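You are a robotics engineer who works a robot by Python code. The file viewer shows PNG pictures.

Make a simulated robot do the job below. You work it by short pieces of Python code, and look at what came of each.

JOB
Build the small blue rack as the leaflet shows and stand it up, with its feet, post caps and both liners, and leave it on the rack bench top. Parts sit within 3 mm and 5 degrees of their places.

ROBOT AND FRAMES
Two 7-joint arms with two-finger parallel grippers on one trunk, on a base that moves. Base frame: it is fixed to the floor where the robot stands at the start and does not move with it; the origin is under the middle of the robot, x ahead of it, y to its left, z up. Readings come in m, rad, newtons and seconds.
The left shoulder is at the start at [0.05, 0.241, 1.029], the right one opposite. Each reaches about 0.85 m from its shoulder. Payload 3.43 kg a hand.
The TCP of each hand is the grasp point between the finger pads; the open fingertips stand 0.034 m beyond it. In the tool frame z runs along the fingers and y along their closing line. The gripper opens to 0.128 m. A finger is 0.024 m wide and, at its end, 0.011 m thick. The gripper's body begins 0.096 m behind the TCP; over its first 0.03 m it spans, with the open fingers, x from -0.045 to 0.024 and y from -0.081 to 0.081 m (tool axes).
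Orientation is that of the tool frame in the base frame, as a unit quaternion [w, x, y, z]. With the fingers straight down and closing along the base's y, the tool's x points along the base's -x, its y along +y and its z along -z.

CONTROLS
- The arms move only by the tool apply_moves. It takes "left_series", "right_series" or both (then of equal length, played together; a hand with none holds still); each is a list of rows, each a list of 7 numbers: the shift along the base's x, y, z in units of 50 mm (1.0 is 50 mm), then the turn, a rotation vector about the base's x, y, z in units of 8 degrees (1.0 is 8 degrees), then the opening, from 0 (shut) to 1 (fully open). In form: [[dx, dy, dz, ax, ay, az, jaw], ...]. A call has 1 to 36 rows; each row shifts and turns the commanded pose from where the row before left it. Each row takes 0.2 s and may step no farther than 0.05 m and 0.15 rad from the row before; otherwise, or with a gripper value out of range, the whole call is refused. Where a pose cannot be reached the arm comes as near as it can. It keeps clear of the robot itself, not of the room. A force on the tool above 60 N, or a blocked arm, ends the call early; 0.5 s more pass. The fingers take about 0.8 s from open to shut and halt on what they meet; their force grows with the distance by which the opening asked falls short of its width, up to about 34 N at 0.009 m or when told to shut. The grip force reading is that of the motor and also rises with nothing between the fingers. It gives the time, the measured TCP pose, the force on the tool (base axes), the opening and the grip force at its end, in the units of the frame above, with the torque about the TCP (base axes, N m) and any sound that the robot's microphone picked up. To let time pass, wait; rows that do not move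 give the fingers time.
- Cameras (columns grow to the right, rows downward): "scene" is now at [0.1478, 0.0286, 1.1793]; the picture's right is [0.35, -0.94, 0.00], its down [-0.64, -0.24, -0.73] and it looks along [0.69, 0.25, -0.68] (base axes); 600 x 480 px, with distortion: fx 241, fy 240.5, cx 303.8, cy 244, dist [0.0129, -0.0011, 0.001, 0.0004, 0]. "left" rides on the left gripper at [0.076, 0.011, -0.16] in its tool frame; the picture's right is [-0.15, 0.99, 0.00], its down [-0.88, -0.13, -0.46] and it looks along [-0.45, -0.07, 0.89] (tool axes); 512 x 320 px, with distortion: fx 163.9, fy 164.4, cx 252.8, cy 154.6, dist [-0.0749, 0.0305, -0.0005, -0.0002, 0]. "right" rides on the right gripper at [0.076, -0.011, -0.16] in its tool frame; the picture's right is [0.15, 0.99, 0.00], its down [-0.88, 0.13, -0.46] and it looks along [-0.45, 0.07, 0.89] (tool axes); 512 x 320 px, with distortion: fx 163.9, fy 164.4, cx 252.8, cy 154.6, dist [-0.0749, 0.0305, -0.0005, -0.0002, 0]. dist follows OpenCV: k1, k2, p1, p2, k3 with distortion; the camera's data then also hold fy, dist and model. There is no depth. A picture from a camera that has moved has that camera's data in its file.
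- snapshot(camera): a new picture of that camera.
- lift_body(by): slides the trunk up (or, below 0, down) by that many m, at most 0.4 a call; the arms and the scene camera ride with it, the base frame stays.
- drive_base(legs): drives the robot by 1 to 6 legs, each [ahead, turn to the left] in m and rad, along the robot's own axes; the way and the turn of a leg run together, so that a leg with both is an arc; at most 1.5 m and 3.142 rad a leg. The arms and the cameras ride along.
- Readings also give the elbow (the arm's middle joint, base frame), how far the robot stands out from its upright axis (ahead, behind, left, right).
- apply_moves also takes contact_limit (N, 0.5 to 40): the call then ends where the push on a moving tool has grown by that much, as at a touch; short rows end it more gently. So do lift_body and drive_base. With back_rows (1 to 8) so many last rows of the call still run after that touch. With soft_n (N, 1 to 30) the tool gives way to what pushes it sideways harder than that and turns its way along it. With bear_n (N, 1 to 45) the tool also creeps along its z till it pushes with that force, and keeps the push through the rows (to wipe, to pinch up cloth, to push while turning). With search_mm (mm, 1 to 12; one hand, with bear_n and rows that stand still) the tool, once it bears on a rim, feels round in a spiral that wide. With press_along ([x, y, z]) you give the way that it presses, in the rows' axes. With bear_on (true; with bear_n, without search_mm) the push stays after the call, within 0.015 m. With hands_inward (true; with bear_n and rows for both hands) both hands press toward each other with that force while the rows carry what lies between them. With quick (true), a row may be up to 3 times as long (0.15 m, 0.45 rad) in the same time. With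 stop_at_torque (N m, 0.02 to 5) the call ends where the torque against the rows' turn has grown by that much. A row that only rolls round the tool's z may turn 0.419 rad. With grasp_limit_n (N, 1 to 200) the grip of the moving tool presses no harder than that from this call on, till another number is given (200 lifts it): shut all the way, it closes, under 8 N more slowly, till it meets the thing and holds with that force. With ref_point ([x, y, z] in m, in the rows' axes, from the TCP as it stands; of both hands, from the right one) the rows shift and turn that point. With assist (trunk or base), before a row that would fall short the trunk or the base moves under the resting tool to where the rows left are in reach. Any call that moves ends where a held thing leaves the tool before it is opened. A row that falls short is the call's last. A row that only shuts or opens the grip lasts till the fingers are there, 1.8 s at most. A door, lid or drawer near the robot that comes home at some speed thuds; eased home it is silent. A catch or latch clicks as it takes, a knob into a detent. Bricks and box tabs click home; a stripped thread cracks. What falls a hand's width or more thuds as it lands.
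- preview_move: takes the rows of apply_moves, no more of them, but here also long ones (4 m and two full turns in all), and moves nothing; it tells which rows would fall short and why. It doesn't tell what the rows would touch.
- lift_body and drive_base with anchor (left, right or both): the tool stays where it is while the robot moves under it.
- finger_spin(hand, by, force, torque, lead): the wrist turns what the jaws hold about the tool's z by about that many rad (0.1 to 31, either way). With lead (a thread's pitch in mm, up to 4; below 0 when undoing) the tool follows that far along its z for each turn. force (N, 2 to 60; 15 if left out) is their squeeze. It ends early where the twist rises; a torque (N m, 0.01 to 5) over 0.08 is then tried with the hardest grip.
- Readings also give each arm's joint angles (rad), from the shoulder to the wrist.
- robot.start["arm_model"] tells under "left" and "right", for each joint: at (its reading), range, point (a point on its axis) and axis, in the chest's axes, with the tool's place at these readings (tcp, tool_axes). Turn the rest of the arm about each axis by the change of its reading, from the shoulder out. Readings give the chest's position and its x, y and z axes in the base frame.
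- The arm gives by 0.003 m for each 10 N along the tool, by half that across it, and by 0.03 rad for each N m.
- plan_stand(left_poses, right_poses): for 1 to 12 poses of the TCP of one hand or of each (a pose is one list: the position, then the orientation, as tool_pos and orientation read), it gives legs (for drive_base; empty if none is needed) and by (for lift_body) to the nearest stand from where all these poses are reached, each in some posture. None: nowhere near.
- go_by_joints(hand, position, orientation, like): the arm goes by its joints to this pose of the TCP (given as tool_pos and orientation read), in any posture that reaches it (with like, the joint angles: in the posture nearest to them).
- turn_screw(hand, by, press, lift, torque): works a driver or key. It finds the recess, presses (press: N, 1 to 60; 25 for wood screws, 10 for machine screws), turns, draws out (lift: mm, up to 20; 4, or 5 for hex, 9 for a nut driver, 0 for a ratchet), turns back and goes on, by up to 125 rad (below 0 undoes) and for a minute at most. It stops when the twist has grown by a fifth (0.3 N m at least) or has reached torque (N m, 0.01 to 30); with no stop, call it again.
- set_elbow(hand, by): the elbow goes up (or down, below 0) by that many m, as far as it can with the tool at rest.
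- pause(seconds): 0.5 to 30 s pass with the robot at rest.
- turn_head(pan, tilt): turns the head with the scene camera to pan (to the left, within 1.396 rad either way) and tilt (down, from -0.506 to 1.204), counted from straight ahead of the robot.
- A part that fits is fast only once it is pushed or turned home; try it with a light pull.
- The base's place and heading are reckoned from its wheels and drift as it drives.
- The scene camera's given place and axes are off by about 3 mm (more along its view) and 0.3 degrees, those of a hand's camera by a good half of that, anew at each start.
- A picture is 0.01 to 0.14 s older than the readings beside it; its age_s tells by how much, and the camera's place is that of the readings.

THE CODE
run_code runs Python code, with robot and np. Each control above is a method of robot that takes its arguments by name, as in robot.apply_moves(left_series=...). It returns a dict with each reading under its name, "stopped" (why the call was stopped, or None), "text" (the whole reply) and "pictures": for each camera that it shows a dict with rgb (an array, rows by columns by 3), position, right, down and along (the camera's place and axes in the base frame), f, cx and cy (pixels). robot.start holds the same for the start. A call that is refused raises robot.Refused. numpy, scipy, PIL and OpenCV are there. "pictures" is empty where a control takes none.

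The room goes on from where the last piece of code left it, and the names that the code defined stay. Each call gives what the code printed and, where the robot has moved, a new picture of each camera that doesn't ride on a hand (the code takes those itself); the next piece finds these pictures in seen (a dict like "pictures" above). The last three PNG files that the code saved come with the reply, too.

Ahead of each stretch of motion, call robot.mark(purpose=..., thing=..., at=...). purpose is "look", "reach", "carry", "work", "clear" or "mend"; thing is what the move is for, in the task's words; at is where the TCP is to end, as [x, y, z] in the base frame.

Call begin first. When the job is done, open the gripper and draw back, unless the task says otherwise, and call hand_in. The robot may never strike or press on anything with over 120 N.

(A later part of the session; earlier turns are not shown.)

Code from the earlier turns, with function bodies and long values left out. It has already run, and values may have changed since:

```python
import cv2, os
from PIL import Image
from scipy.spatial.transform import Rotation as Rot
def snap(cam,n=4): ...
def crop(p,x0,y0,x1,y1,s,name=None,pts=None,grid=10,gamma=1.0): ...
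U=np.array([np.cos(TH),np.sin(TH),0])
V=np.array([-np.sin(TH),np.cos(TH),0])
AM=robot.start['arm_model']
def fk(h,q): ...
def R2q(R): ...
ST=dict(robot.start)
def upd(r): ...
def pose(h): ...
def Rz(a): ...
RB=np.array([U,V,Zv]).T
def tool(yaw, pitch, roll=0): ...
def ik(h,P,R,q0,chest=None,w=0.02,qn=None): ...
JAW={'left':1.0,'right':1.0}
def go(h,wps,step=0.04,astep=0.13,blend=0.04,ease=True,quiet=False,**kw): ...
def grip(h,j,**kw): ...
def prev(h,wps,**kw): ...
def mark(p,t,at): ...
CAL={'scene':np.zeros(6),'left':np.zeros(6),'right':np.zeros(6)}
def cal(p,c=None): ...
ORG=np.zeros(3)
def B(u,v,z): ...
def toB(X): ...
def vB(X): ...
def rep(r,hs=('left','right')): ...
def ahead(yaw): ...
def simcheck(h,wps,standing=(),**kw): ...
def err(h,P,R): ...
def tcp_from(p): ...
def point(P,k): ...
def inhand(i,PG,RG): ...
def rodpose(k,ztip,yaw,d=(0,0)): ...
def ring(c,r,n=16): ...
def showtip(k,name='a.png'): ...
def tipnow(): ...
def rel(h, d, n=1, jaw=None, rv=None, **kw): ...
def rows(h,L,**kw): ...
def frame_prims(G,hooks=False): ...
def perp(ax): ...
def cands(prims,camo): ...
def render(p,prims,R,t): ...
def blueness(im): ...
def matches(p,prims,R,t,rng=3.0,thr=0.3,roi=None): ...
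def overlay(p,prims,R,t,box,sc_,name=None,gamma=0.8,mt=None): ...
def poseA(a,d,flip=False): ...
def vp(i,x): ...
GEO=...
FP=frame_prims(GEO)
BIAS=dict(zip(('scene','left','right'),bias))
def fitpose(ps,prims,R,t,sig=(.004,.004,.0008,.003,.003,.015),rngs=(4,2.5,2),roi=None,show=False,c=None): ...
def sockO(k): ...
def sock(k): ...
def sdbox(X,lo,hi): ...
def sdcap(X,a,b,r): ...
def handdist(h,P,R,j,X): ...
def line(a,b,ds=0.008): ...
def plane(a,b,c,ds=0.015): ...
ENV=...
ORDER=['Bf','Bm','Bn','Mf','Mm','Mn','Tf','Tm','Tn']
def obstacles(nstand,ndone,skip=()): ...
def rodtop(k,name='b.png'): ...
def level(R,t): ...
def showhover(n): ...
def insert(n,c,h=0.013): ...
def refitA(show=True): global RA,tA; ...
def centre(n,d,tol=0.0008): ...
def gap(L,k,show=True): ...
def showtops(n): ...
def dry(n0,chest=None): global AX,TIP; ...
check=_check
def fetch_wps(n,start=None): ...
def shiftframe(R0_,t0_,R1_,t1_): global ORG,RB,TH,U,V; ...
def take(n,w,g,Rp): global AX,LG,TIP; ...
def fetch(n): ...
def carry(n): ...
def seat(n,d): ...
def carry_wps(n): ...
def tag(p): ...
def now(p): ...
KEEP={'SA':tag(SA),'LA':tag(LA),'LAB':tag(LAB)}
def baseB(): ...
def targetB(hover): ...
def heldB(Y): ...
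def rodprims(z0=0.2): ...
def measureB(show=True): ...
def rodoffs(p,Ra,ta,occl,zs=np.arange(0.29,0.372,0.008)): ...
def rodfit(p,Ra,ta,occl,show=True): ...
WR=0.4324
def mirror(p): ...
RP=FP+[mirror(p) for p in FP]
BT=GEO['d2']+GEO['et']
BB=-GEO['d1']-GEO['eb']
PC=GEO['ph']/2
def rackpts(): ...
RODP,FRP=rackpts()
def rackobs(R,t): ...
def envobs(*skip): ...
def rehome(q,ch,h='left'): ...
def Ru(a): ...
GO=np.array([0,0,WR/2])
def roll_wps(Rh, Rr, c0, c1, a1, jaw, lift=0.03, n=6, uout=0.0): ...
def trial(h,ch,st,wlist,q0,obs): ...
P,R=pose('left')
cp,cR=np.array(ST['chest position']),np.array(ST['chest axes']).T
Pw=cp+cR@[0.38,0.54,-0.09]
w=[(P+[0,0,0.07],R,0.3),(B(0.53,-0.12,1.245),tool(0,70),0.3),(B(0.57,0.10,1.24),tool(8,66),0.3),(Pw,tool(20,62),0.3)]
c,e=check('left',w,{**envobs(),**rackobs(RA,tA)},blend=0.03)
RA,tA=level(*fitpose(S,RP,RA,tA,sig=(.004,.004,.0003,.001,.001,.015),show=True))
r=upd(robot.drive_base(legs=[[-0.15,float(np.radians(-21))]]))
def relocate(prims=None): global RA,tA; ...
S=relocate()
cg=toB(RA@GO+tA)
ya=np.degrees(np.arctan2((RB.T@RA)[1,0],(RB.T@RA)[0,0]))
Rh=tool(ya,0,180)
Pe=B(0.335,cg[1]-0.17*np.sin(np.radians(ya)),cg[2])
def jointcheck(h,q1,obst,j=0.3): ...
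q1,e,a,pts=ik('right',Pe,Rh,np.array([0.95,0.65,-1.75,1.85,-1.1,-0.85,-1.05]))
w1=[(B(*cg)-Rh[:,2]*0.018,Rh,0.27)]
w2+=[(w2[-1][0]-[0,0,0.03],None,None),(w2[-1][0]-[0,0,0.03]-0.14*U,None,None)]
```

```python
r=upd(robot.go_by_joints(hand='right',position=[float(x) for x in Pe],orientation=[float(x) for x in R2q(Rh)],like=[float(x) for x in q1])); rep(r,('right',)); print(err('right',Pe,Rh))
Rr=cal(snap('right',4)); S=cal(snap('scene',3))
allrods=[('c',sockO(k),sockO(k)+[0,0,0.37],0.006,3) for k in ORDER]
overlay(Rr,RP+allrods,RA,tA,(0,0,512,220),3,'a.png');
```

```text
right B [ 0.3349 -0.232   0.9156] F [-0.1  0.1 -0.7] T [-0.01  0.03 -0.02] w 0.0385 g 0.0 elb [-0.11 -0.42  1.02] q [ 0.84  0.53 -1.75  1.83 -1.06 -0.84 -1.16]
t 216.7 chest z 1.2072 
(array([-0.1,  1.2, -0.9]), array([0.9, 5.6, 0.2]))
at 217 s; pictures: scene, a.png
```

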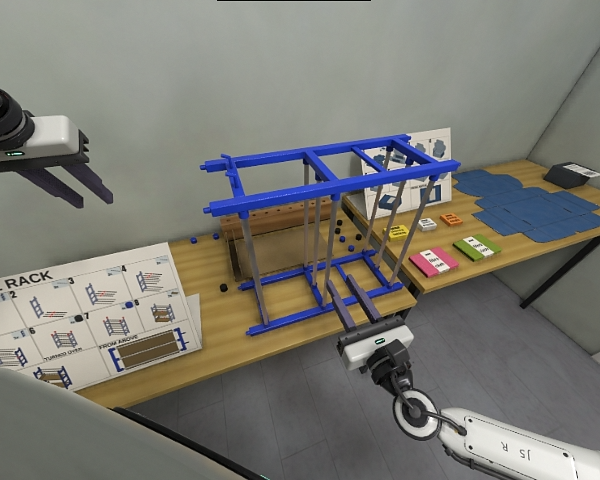

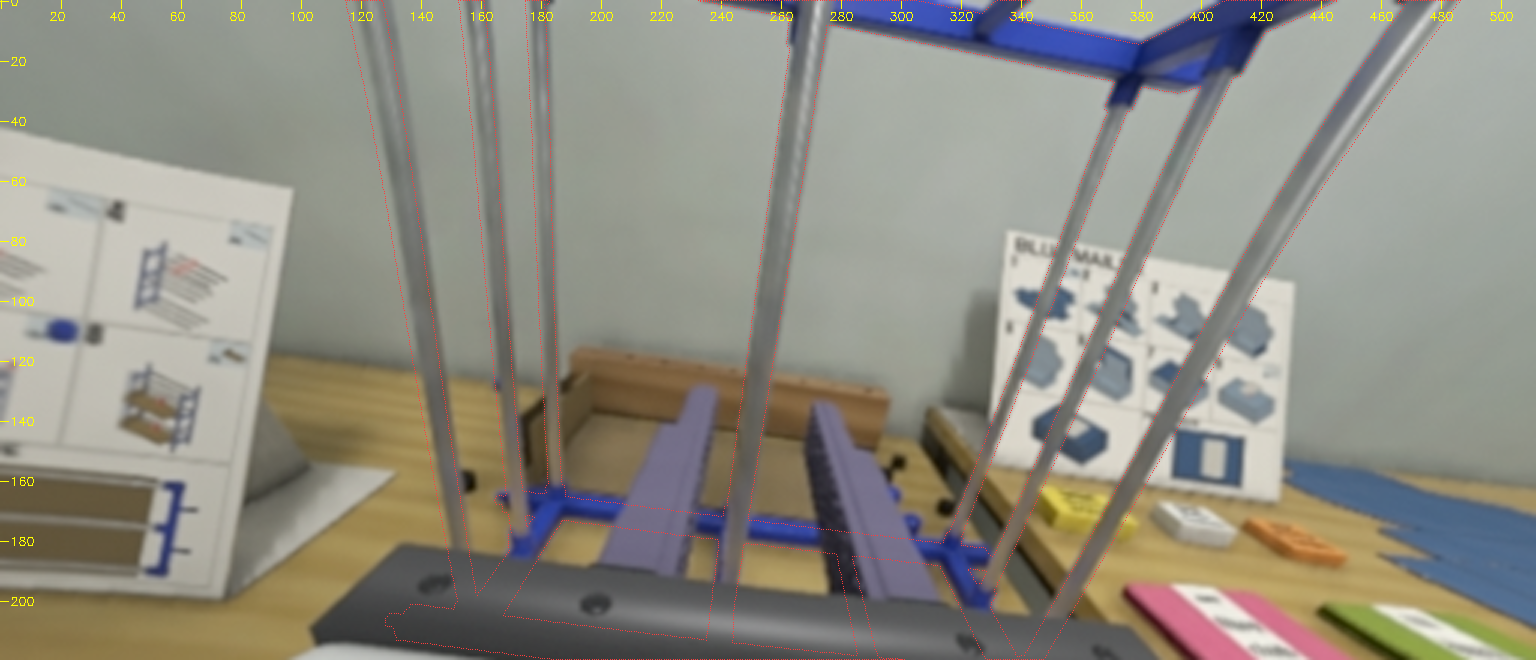

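```python
JAW['right']=0.3; Pg=B(*cg)-Rh[:,2]*0.018-0.0005*V
go('right',[(Pg,Rh,0.27)],step=0.03); print(err('right',Pg,Rh))
grip('right',0.0)
mark('carry','rack',w2[-2][0])
go('right',[(Pg+[0,0,0.028],Rh,0)],step=0.015)
def fitrack(R0_,t0_,sig=(.004,.004,.004,.02,.02,.02),cams=('scene',),rngs=(5,3,2),show=True):
    ps=[cal(snap(c,4)) for c in cams]; R_,t_=fitpose(ps,RP,R0_,t0_,sig=sig,rngs=rngs,show=show,c=R0_@GO+t0_); return R_,t_,ps
R_,t_,ps=fitrack(RA,tA+[0,0,0.026]); P,R=pose('right'); HR=(R.T@R_,R.T@(t_-P)); print(R.T@(R_@GO+t_-P),vB(Rot.from_matrix(R_@RA.T).as_rotvec()))
overlay(ps[0],RP,R_,t_,(170,100,490,420),4,'a.png');
```

```text
right B [ 0.488  -0.2358  0.9183] F [-0.3 -0.   0.5] T [-0.   -0.01  0.  ] w 0.0346 g 0.0 elb [ 0.   -0.36  1.03] q [ 0.94  0.13 -1.65  1.22 -1.08 -0.62 -0.96]
t 218.4 chest z 1.2096 
(array([-1.2, -0.9,  1.8]), array([ 1.9, -6. ,  0.2]))
right B [ 0.4885 -0.2368  0.9173] F [-0.2  0.8 -0.1] T [-0.03  0.79 -0.12] w 0.0108 g 33.9 elb [ 0.   -0.36  1.02] q [ 0.94  0.13 -1.65  1.22 -1.09 -0.62 -0.95]
t 219.8 chest z 1.2096 
right B [ 0.492  -0.2335  0.9461] F [ 0.5  0.7 -6.9] T [ 0.13  0.13 -0.01] w 0.0108 g 34.2 elb [ 0.   -0.37  1.04] q [ 0.98  0.15 -1.63  1.31 -0.94 -0.62 -1.09]
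t 220.9 chest z 1.2082 
fit n [822] rms 0.69 [3.  1.1 2.8 9.2 2.7 6. ] sd [0.2 0.1 0.1 0.4 0.5 0.7]
[-0.0009 -0.0002  0.0182] [0.0092 0.0027 0.006 ]
at 221 s; pictures: scene, a.png
```

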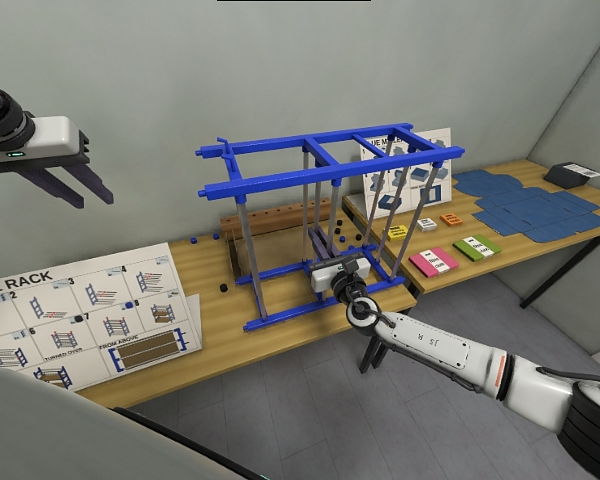

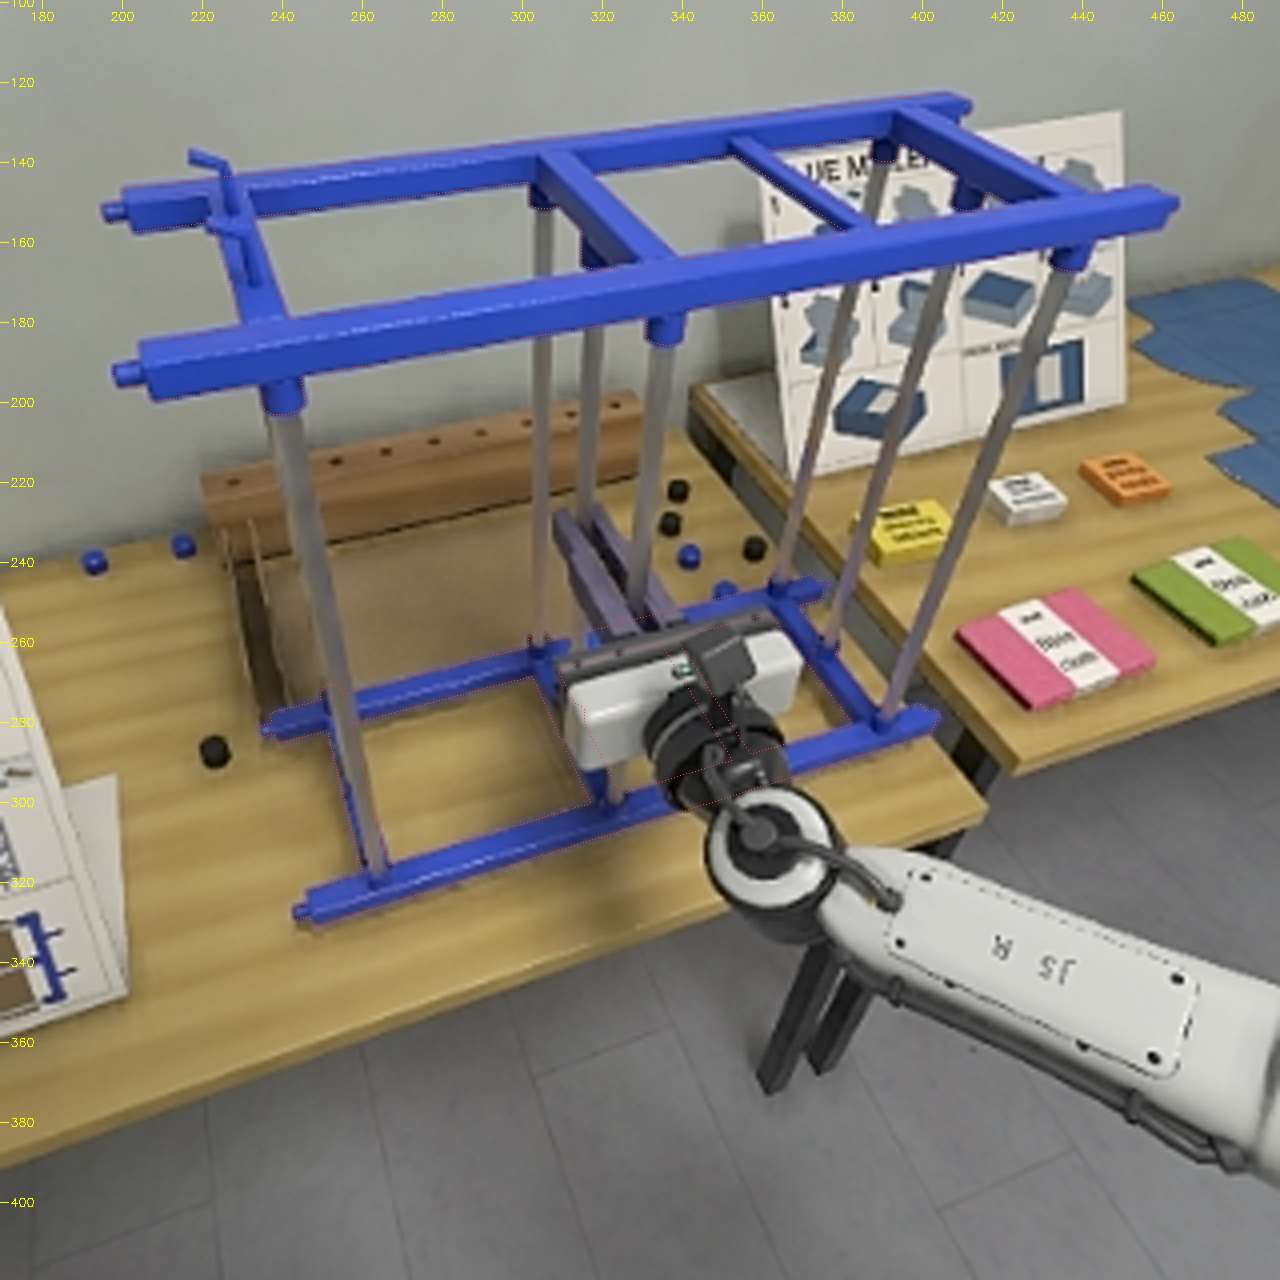

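```python
def Rub(a): return Rot.from_rotvec([np.radians(a),0,0]).as_matrix()
def roll_to(a0,a1,c0,c1,n,lift=0.028,uout=0.0,vmid=0.0):
    allp=np.vstack([FRP,RODP[::20]])-GO; out=[]
    for i in range(1,n+1):
        s_=i/n; Rb_=Rub(a0+(a1-a0)*s_); c=np.array(c0,float)*(1-s_)+np.array(c1)*s_; c[0]+=uout*np.sin(np.pi*s_); c[1]+=vmid*np.sin(np.pi*s_)
        c[2]=0.7-(allp@Rb_.T)[:,2].min()+0.007+lift; out.append([c,Rb_])
    zs=[0]+[x[0][2] for x in out]
    for i in range(1,n): out[i-1][0][2]=max(zs[i],min(max(zs[:i]),max(zs[i+1:])))
    return [toolfor(c,Rb_)+(0,) for c,Rb_ in out]
def toolfor(c,Rb_):
    Rr_=RB@Rb_; R=Rr_@HR[0].T; return (B(*c)-Rr_@GO-R@HR[1],R)
def heldrack(Y):
    Z=(Y-HR[1])@HR[0]; return sdbox(Z,[-0.093,BB-0.015,0],[0.093,BT+0.012,WR+0.0])
c0=toB(R_@GO+t_); c1=[0.465,-0.285,0.7+BT+GEO['pl']]
w=roll_to(0,-90,c0,c1,6); w+=[toolfor(np.array(c1)+[0,0,0.008],Rub(-90))+(0,)]
Pl,Rl=pose('left'); lh=toB(np.array([Pl+Rl@np.array([0,y,z]) for y in(-0.04,0.04) for z in(0.034,0,-0.05)]+[Pl+Rl@np.array([0,y,-0.11]) for y in(-0.08,0.08)]))
c,e=check('right',w,{**envobs(),'lefthand':(lh,0.02)},carry=heldrack,astep=0.11,blend=0.02); r=prev('right',w,astep=0.11,blend=0.02)
assert c>=3 and 'every row' in r['text']
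go('right',w,astep=0.11,step=0.03,blend=0.02)
P,R=pose('right'); R_,t_,ps=fitrack(R@HR[0],P+R@HR[1]); print(toB(R_@GO+t_),vB(Rot.from_matrix(R_@(RB@Rub(-90)).T).as_rotvec()))
for a in(-1,1):
    for c in(PC,WR-PC): print(toB(R_@np.array([a*GEO['du'],BT+GEO['pl'],c])+t_))
overlay(ps[0],RP,R_,t_,(170,60,490,400),4,'a.png');
```

```text
rows 17 err 0.0000 q [ 1.36  0.22 -2.19  1.46 -0.85 -0.92 -2.23] dq 0.13 {'tabs': ('held', 28, 0), 'bench': ('held', 7, 16), 'bench2': ('held', 17, 1)}
17 every row is in reach
right B [ 0.4435 -0.2858  0.9419] F [-0.1 -0.2 -7.9] T [-0.04  0.17 -0.03] w 0.0108 g 34.1 elb [ 0.01 -0.42  1.13] q [ 1.34  0.24 -2.17  1.46 -0.88 -0.9  -2.24]
t 225.7 chest z 1.21 ['heard: pop']
fit n [680] rms 0.65 [ 0.8  1.4 -1.8 -3.2  1.7  1.2] sd [0.2 0.1 0.1 0.5 0.8 0.8]
[ 0.4626 -0.2852  0.9401] [-0.0037  0.0011  0.0046]
[ 0.3811 -0.4956  0.7055]
[ 0.3792 -0.0772  0.7039]
[ 0.5455 -0.4949  0.7053]
[ 0.5436 -0.0764  0.7038]
at 226 s; pictures: scene, a.png
```

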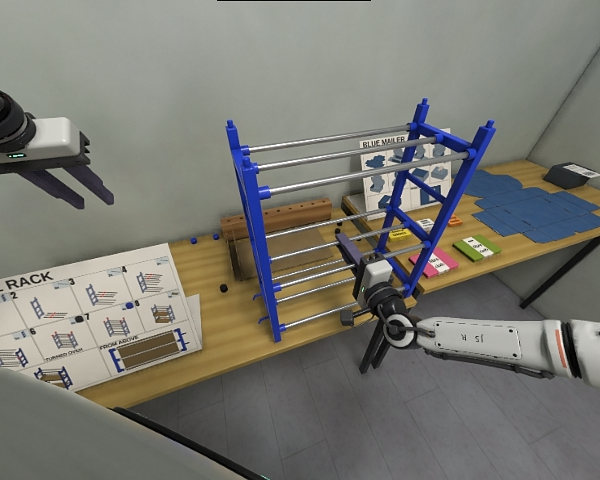

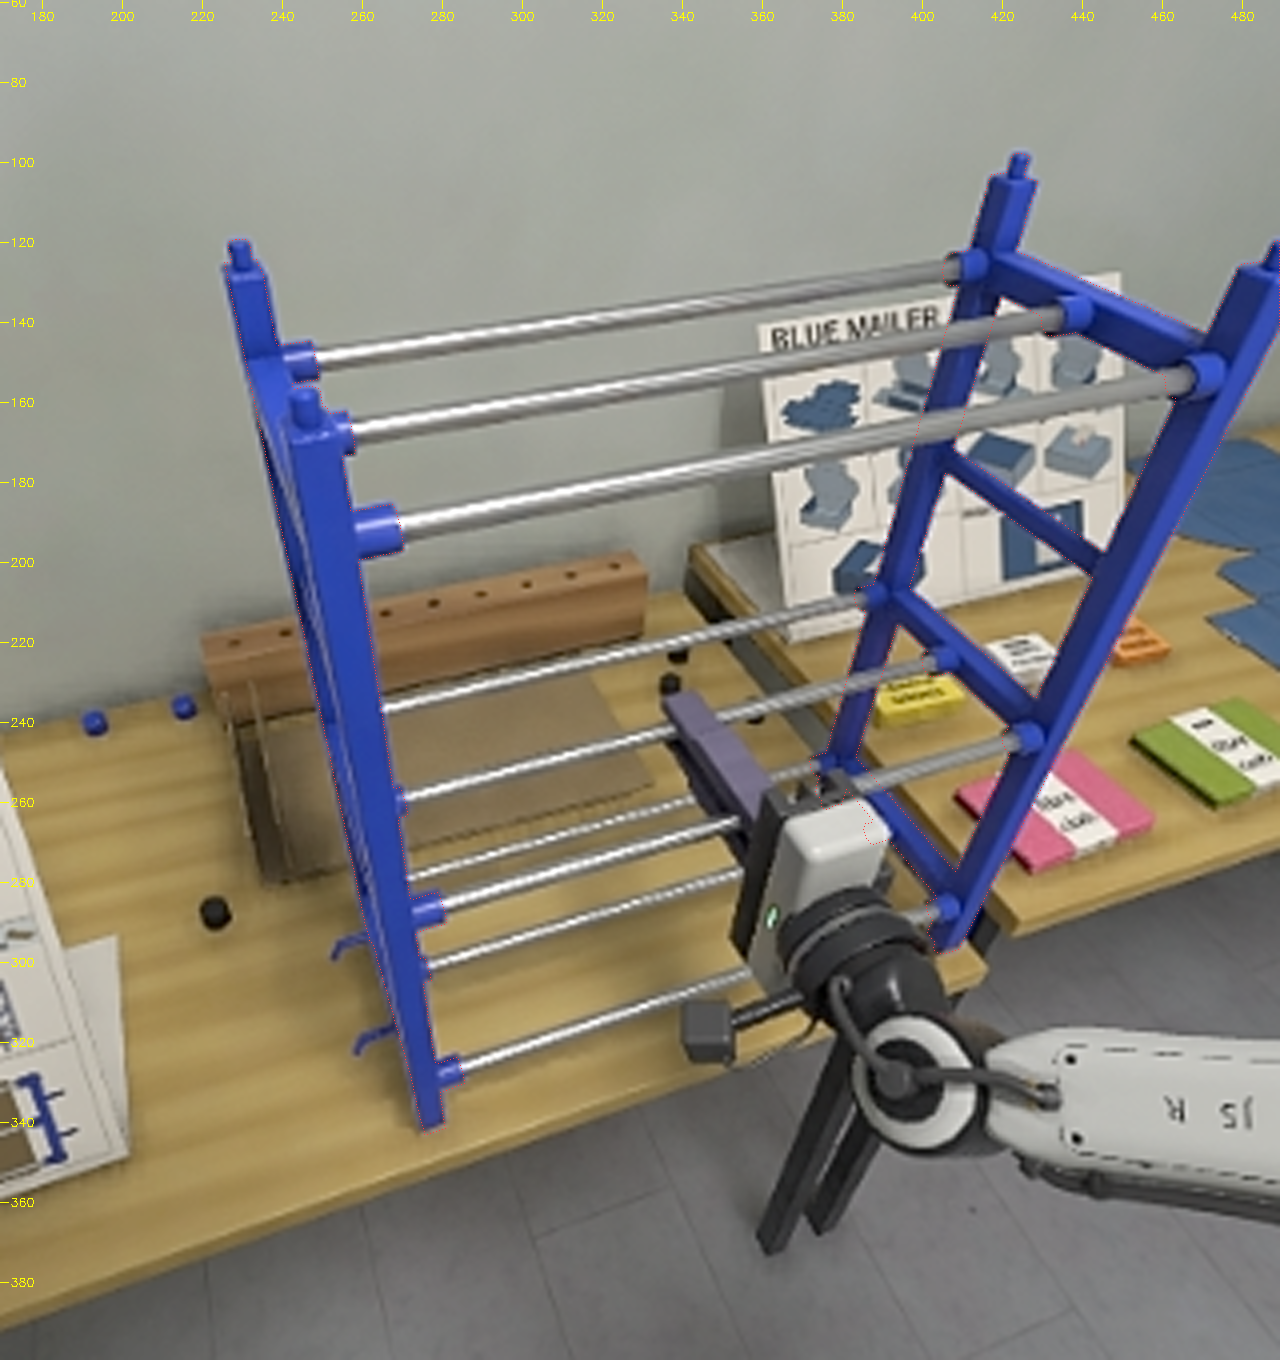

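```python
S=cal(snap('scene',8)); Rr=cal(snap('right',8)); L=cal(snap('left',8)); KEEP['pop']=(tag(S),tag(Rr),tag(L))
MP=[mirror(p) for p in FP]
def fitboth(ps,R_,t_,show=True):
    c=R_@GO+t_
    a=fitpose(ps,RP,R_,t_,sig=(.003,.003,.003,.01,.01,.01),rngs=(2.5,2),show=show,c=c,roi=lambda X,uv:X[:,2]<0.2)
    b=fitpose(ps,RP,R_,t_,sig=(.003,.003,.003,.01,.01,.01),rngs=(2.5,2),show=show,c=c,roi=lambda X,uv:X[:,2]>0.2)
    for k in('Bn','Bf','Mm','Tn','Tf'):
        x=sockO(k)*[1,1,0]+[0,0,WR]; print(k,np.round(a[0].T@((b[0]@x+b[1])-(a[0]@(x*[1,1,0])+a[1]))*1000,1),end=' ')
    print(); return a,b
a,b=fitboth([S,Rr,L],R_,t_)
overlay(Rr,RP+allrods,*a,(0,0,512,220),3,'a.png'); overlay(L,RP+allrods,*b,(0,0,300,220),5,'b.png'); crop(S,215,85,505,355,5,'c.png',grid=0);
```

```text
fit n [389, 0, 0] rms 0.67 [ 1.7 -1.5 -1.6 -6.1 -2.7 -4. ] sd [0.4 0.6 0.3 1.9 1.5 2.4]
fit n [282, 2, 131] rms 0.52 [ 4.  -0.2 -0.1 -0.3 -3.6  5.4] sd [0.2 0.1 0.3 0.6 0.9 1.2]
Bn [  0.1  -2.7 431.6] Bf [  0.1  -2.9 433.1] Mm [  0.4  -2.8 433.7] Tn [  0.5  -2.7 434. ] Tf [  0.5  -2.9 435.5]
at 226 s; pictures: a.png, b.png, c.png
```

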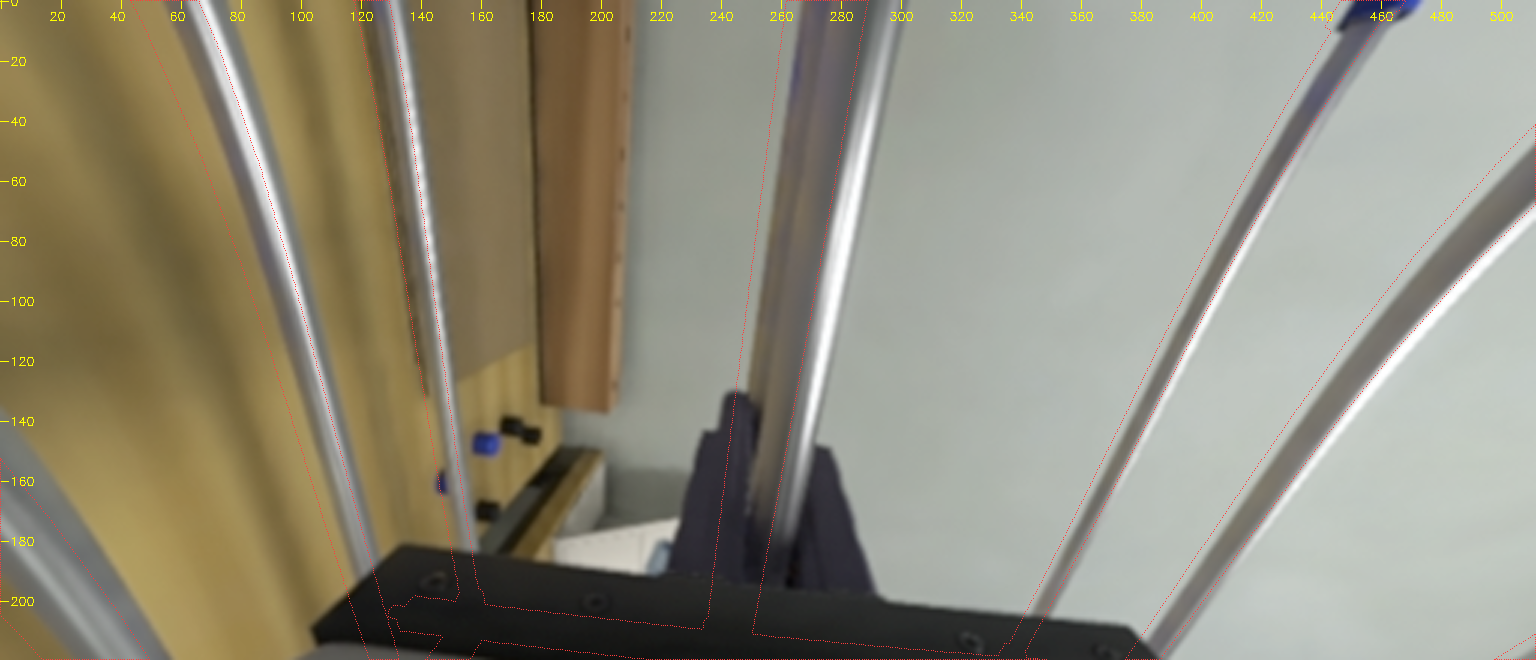

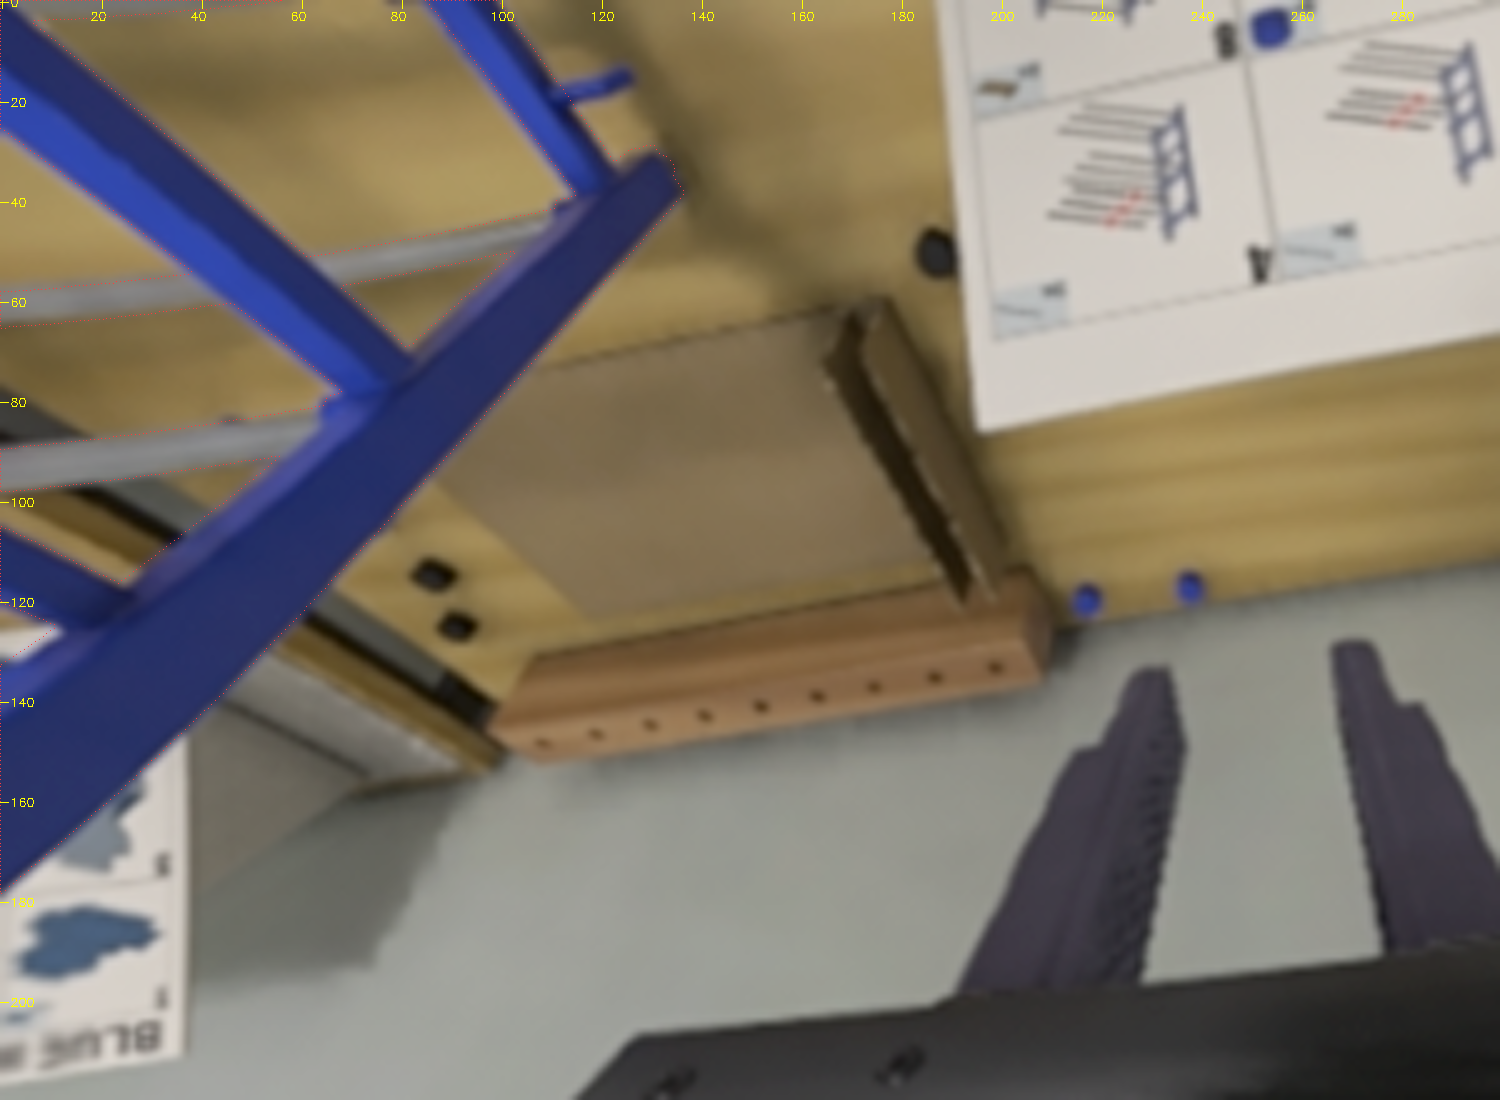

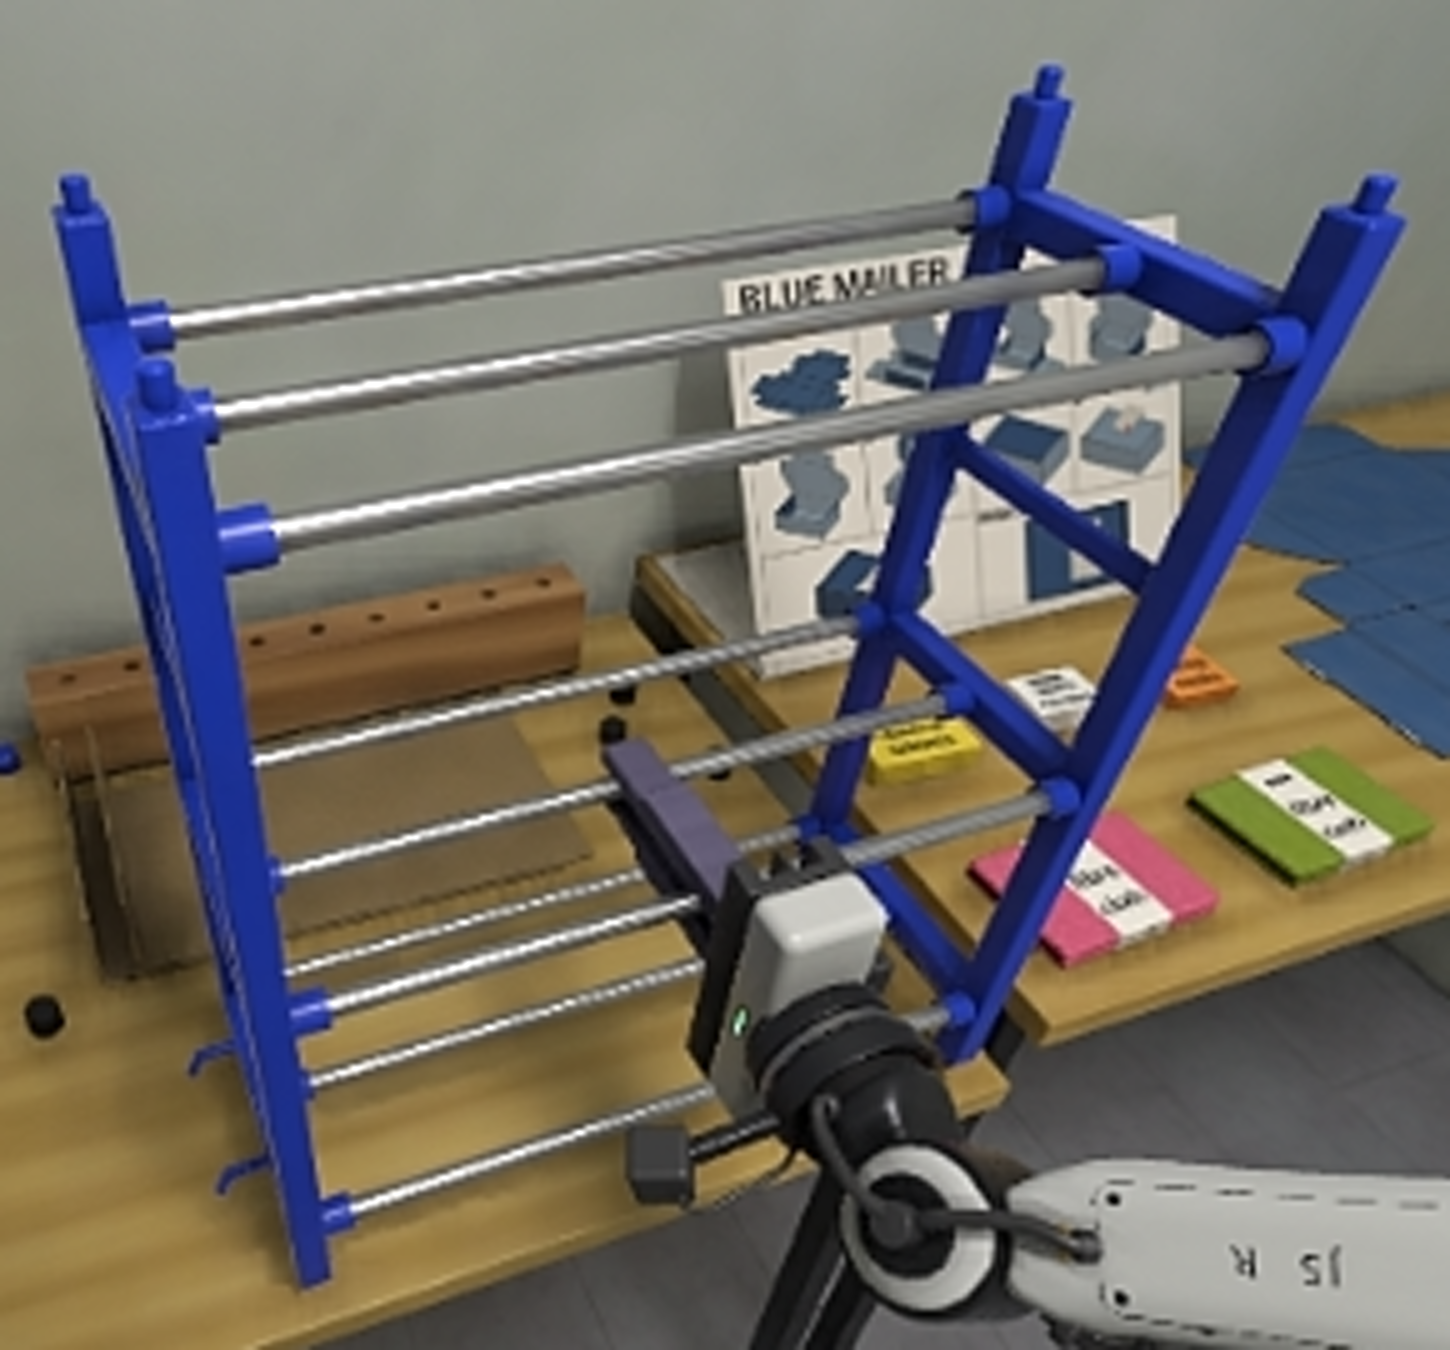

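```python
S=cal(snap('scene',6)); L=cal(snap('left',6)); Rr=cal(snap('right',6))
Image.fromarray(cv2.resize(S['rgb'],None,fx=2,fy=2,interpolation=cv2.INTER_CUBIC)).save('s.png')
Image.fromarray(cv2.resize(L['rgb'],None,fx=2.4,fy=2.4,interpolation=cv2.INTER_CUBIC)).save('l.png')
Image.fromarray(cv2.resize(Rr['rgb'],None,fx=2.4,fy=2.4,interpolation=cv2.INTER_CUBIC)).save('r.png')
```

```text
at 226 s; pictures: s.png, l.png, r.png
```

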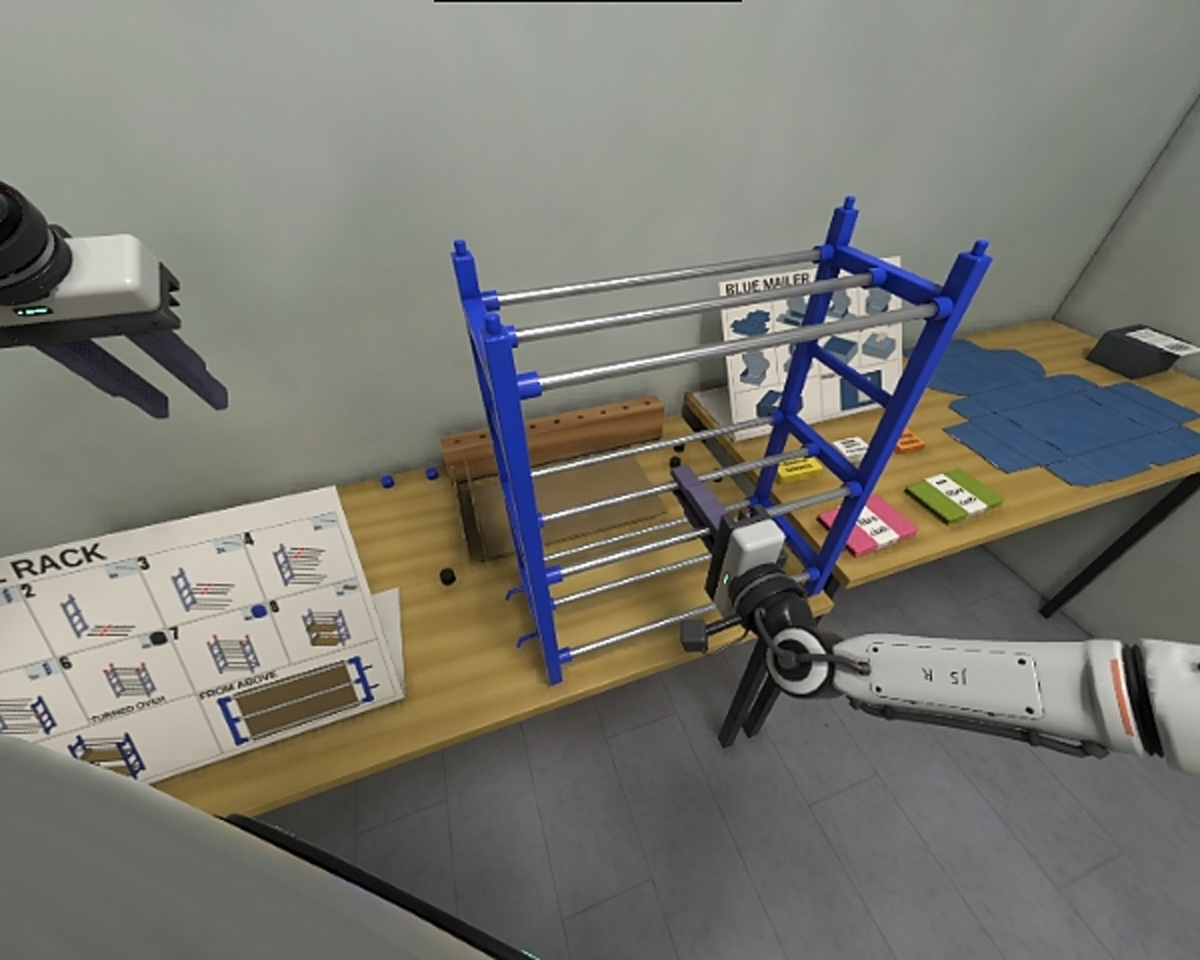

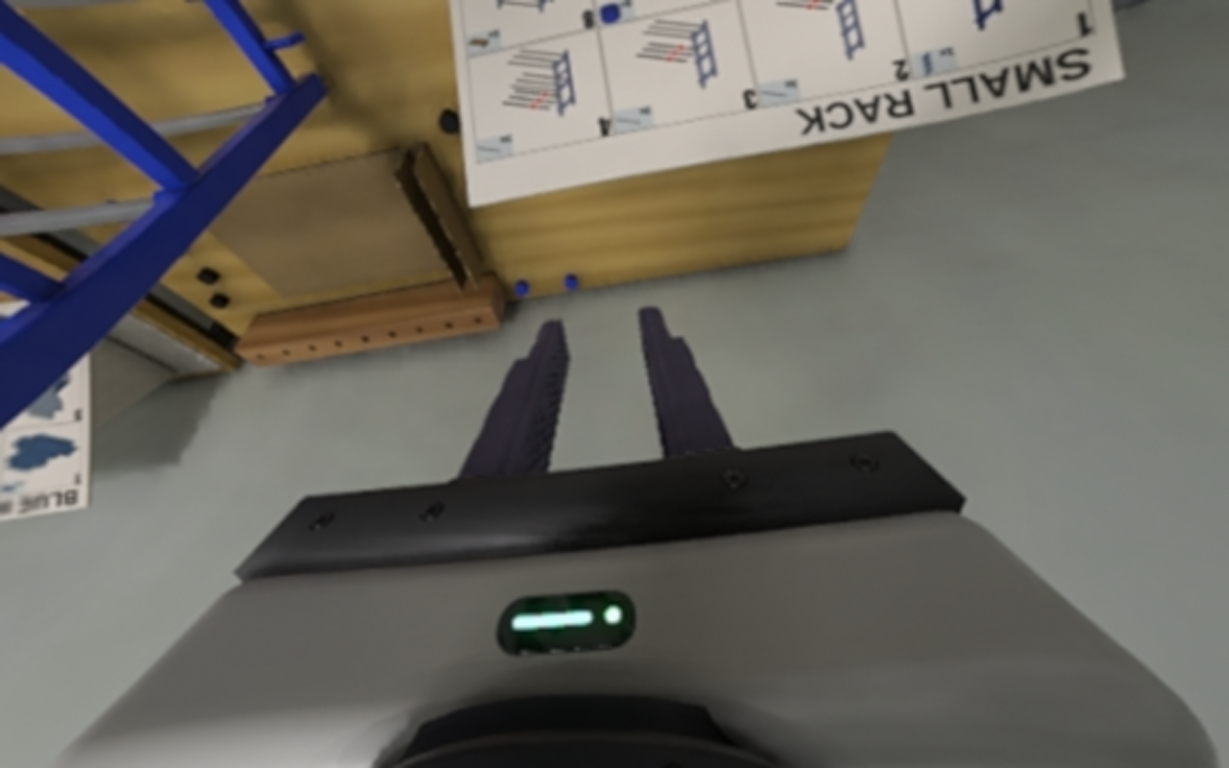

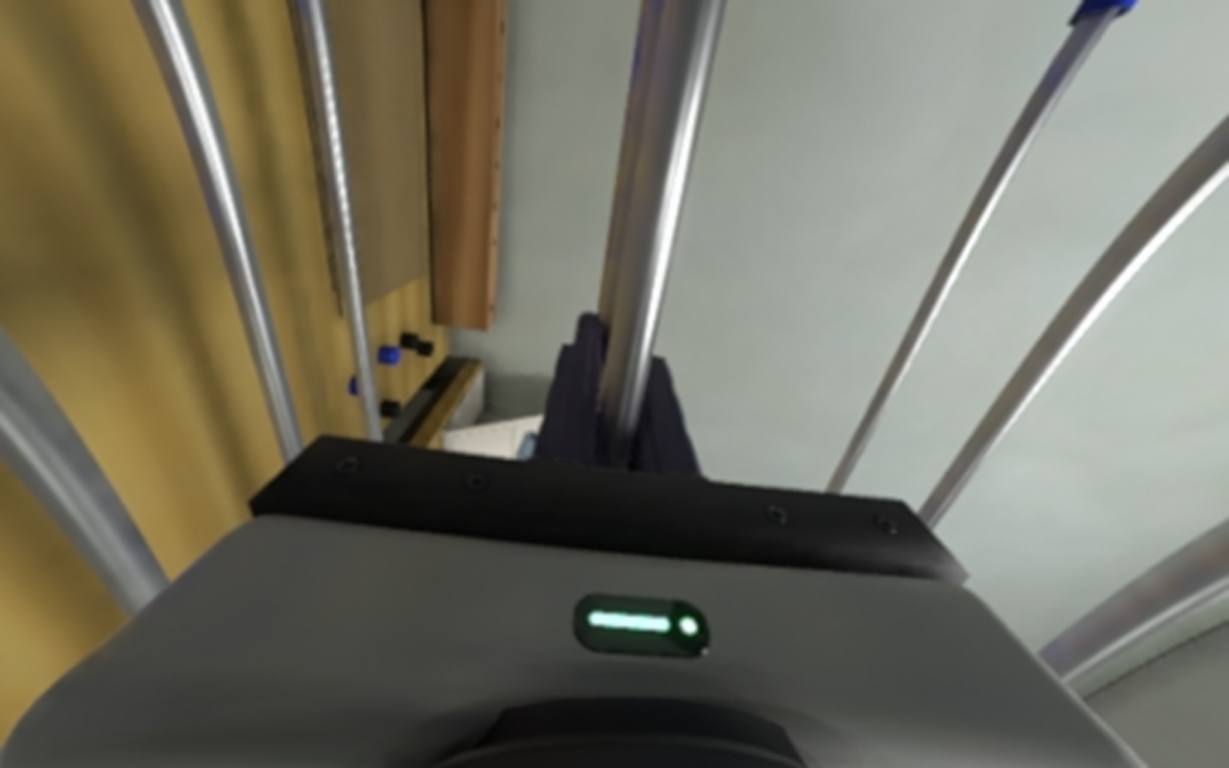

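```python
for h in('left','right'): print(h,np.round(AM[h]['range'],2).tolist()); print(np.round(fk(h,ST[h+'_joint angles'])[2],3).tolist())
print(ST['stands out'],ST['chest position'],ST.keys())
print(CAL, BIAS)
print({k:len(v) for k,v in ENV.items()})
for p in FP: print(p)
```

```text
left [[-1.15, 2.97], [-0.4, 2.57], [-2.57, 2.57], [0.03, 2.51], [-2.86, 2.86], [-2.01, 2.01], [-3.0, 3.0]]
[[0.05, 0.177, 0.0], [0.05, 0.241, 0.0], [0.04, 0.333, -0.008], [0.033, 0.551, -0.016], [0.119, 0.539, 0.029], [0.291, 0.474, 0.119], [0.311, 0.49, 0.07]]
right [[-1.15, 2.97], [-0.4, 2.57], [-2.57, 2.57], [0.03, 2.51], [-2.86, 2.86], [-2.01, 2.01], [-3.0, 3.0]]
[[0.05, -0.177, 0.0], [0.05, -0.241, 0.0], [0.138, -0.263, -0.021], [0.344, -0.298, -0.082], [0.378, -0.231, -0.144], [0.411, -0.073, -0.269], [0.453, -0.037, -0.269]]
[0.625, 0.28, 0.608, 0.37] [-0.0695, 0.0112, 1.21] dict_keys(['stopped', 'text', 'time_s', 'left_tool_pos', 'left_orientation', 'left_ft_force', 'left_ft_torque', 'left_gripper_width', 'left_finger_force', 'left_joint angles', 'left_elbow', 'right_tool_pos', 'right_orientation', 'right_ft_force', 'right_ft_torque', 'right_gripper_width', 'right_finger_force', 'right_joint angles', 'right_elbow', 'trunk travel left (down, up)', 'robot x, y, heading', 'stands out', 'chest position', 'chest axes', 'head pan, tilt', 'pictures', 'arm_model', "right joints allow a turn about the tool's z of", 'stopped in row 6 (right hand)', 'left_mean force', 'right_mean force', "left joints allow a turn about the tool's z of", 'heard', 'stopped in row 11 (left hand)', 'stopped in row 5 (left hand)', 'stopped in row 10 (left hand)', 'stopped in row 8 (left hand)', 'left_still pressing with', 'stopped in row 7 (left hand)', 'stopped in row 3 (left hand)', 'the left tool went since the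 first touch', 'stopped in row 2 (left hand)'])
{'scene': array([ 0.0035,  0.0031,  0.0022, -0.0035, -0.0003, -0.0008]), 'left': array([ 0.0024, -0.0001,  0.0005, -0.0019,  0.0012, -0.0019]), 'right': array([ 0.    , -0.0014,  0.0001, -0.0006, -0.0004,  0.0005])} {'scene': np.float64(0.04654166232695392), 'left': np.float64(0.11641374484357114), 'right': np.float64(0.07195698719460714)}
{'leaflet': 644, 'wall': 2800, 'stand': 552, 'tabs': 216, 'bench': 1512, 'bench2': 867}
('b', array([-0.0928, -0.275 ,  0.    ]), array([-0.0716,  0.2249,  0.014 ]), (3, 70, 3))
('c', array([-0.0822, -0.275 ,  0.007 ]), array([-0.0822, -0.2856,  0.007 ]), np.float64(0.00449655318739816), 2)
('c', array([-0.0822,  0.2249,  0.007 ]), array([-0.0822,  0.2355,  0.007 ]), np.float64(0.00449655318739816), 2)
('b', array([ 0.0716, -0.275 ,  0.    ]), array([0.0928, 0.2249, 0.014 ]), (3, 70, 3))
('c', array([ 0.0822, -0.275 ,  0.007 ]), array([ 0.0822, -0.2856,  0.007 ]), np.float64(0.00449655318739816), 2)
('c', array([0.0822, 0.2249, 0.007 ]), array([0.0822, 0.2355, 0.007 ]), np.float64(0.00449655318739816), 2)
('b', array([-0.0822, -0.2399, -0.0003]), array([ 0.0822, -0.2212,  0.0142]), (24, 0, 0))
('c', array([-0.0822, -0.2306,  0.014 ]), array([-0.0822, -0.2306,  0.0312]), np.float64(0.008722808625525144), 3)
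('c', array([ 0.    , -0.2306,  0.014 ]), array([ 0.    , -0.2306,  0.0312]), np.float64(0.008722808625525144), 3)
('c', array([ 0.0822, -0.2306,  0.014 ]), array([ 0.0822, -0.2306,  0.0312]), np.float64(0.008722808625525144), 3)
('b', array([-0.0822, -0.0094, -0.0003]), array([0.0822, 0.0094, 0.0142]), (24, 0, 0))
('c', array([-0.0822,  0.    ,  0.014 ]), array([-0.0822,  0.    ,  0.0312]), np.float64(0.008722808625525144), 3)
('c', array([0.   , 0.   , 0.014]), array([0.    , 0.    , 0.0312]), np.float64(0.008722808625525144), 3)
('c', array([0.0822, 0.    , 0.014 ]), array([0.0822, 0.    , 0.0312]), np.float64(0.008722808625525144), 3)
('b', array([-0.0822,  0.1661, -0.0003]), array([0.0822, 0.1848, 0.0142]), (24, 0, 0))
('c', array([-0.0822,  0.1755,  0.014 ]), array([-0.0822,  0.1755,  0.0312]), np.float64(0.008722808625525144), 3)
('c', array([0.    , 0.1755, 0.014 ]), array([0.    , 0.1755, 0.0312]), np.float64(0.008722808625525144), 3)
('c', array([0.0822, 0.1755, 0.014 ]), array([0.0822, 0.1755, 0.0312]), np.float64(0.008722808625525144), 3)
('b', array([-0.0822, -0.1229,  0.0061]), array([ 0.0822, -0.108 ,  0.0079]), (24, 0, 0))
at 226 s; pictures: none, as the robot has not moved
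```

```python
R_,t_,ps=fitrack(R_,t_,sig=(.003,.003,.003,.01,.01,.01),cams=('scene','left'),rngs=(3,2))
for a in(-1,1):
    for c in(PC,WR-PC): print(np.round(toB(R_@np.array([a*GEO['du'],BT+GEO['pl'],c])+t_),4))
P,R=pose('right'); print(toB(P), vB(ST['right_ft_force']))
mark('carry','rack',P-[0,0,0.005])
r=rel('right',(0,0,-0.008),n=4,contact_limit=5)
print(r['text'][:1500])
```

```text
fit n [674, 132] rms 0.66 [ 1.9 -0.5 -0.4 -1.  -1.9 -6.1] sd [0.1 0.1 0.1 0.5 0.6 0.4]
[ 0.3822 -0.4959  0.7051]
[ 0.3828 -0.0775  0.7032]
[ 0.5465 -0.4962  0.7053]
[ 0.5472 -0.0777  0.7033]
[ 0.4435 -0.2858  0.9419] [-0.0613 -0.1904 -7.9   ]
STOPPED stopped in row 4 (right hand): the force on the tool changed by as much as was asked; the commanded pose now lies on the row's line, as far along as t
right B [ 0.4447 -0.2835  0.937 ] F [-0.5 -0.4 -3. ] T [0.14 0.18 0.04] w 0.0108 g 34.1 elb [ 0.01 -0.41  1.12] q [ 1.32  0.23 -2.16  1.44 -0.89 -0.9  -2.23]
t 227.3 chest z 1.21 
time_s: 227.3
left_tool_pos: [0.4854, 0.3722, 1.121]
left_orientation: [0.238, -0.14, 0.96, 0.037]
left_ft_force: [0.8, -1.2, 1.0]
left_ft_torque: [0.04, 0.04, 0.04]
left_gripper_width: 0.0386
left_finger_force: 0.0
left_joint angles: [2.201, 1.709, -1.728, 2.033, 1.288, -1.751, 0.906]
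left_elbow: [0.1674, 0.5058, 1.1929]
right_tool_pos: [0.509, -0.1355, 0.937]
right_orientation: [0.417, 0.413, 0.572, 0.573]
right_ft_force: [-0.4, -0.5, -3.0]
right_ft_torque: [0.08, 0.21, 0.04]
right_gripper_width: 0.0108
right_finger_force: 34.1
right_joint angles: [1.319, 0.23, -2.164, 1.44, -0.892, -0.901, -2.231]
right_elbow: [0.1364, -0.3907, 1.1244]
right joints allow a turn about the tool's z of: [6.283, -1.047]
trunk travel left (down, up): [-0.382, 0.019]
robot x, y, heading: [-0.0679, 0.0086, -0.387]
stands out: [0.625, 0.28, 0.608, 0.367]
chest position: [-0.0698, 0.0113, 1.21]
chest axes: [[0.9258, -0.378, -0.0003], [0.378, 0.9258, 0.0], [0.0003, -0.0001, 1.0]]
head pan, tilt: [0.353, 0.752]
stopped in row 4 (right hand): the force on the tool changed by as much as was asked; the commanded pose now lies on the row's line, as far along as the tool got
at 227 s; pictures: scene
```

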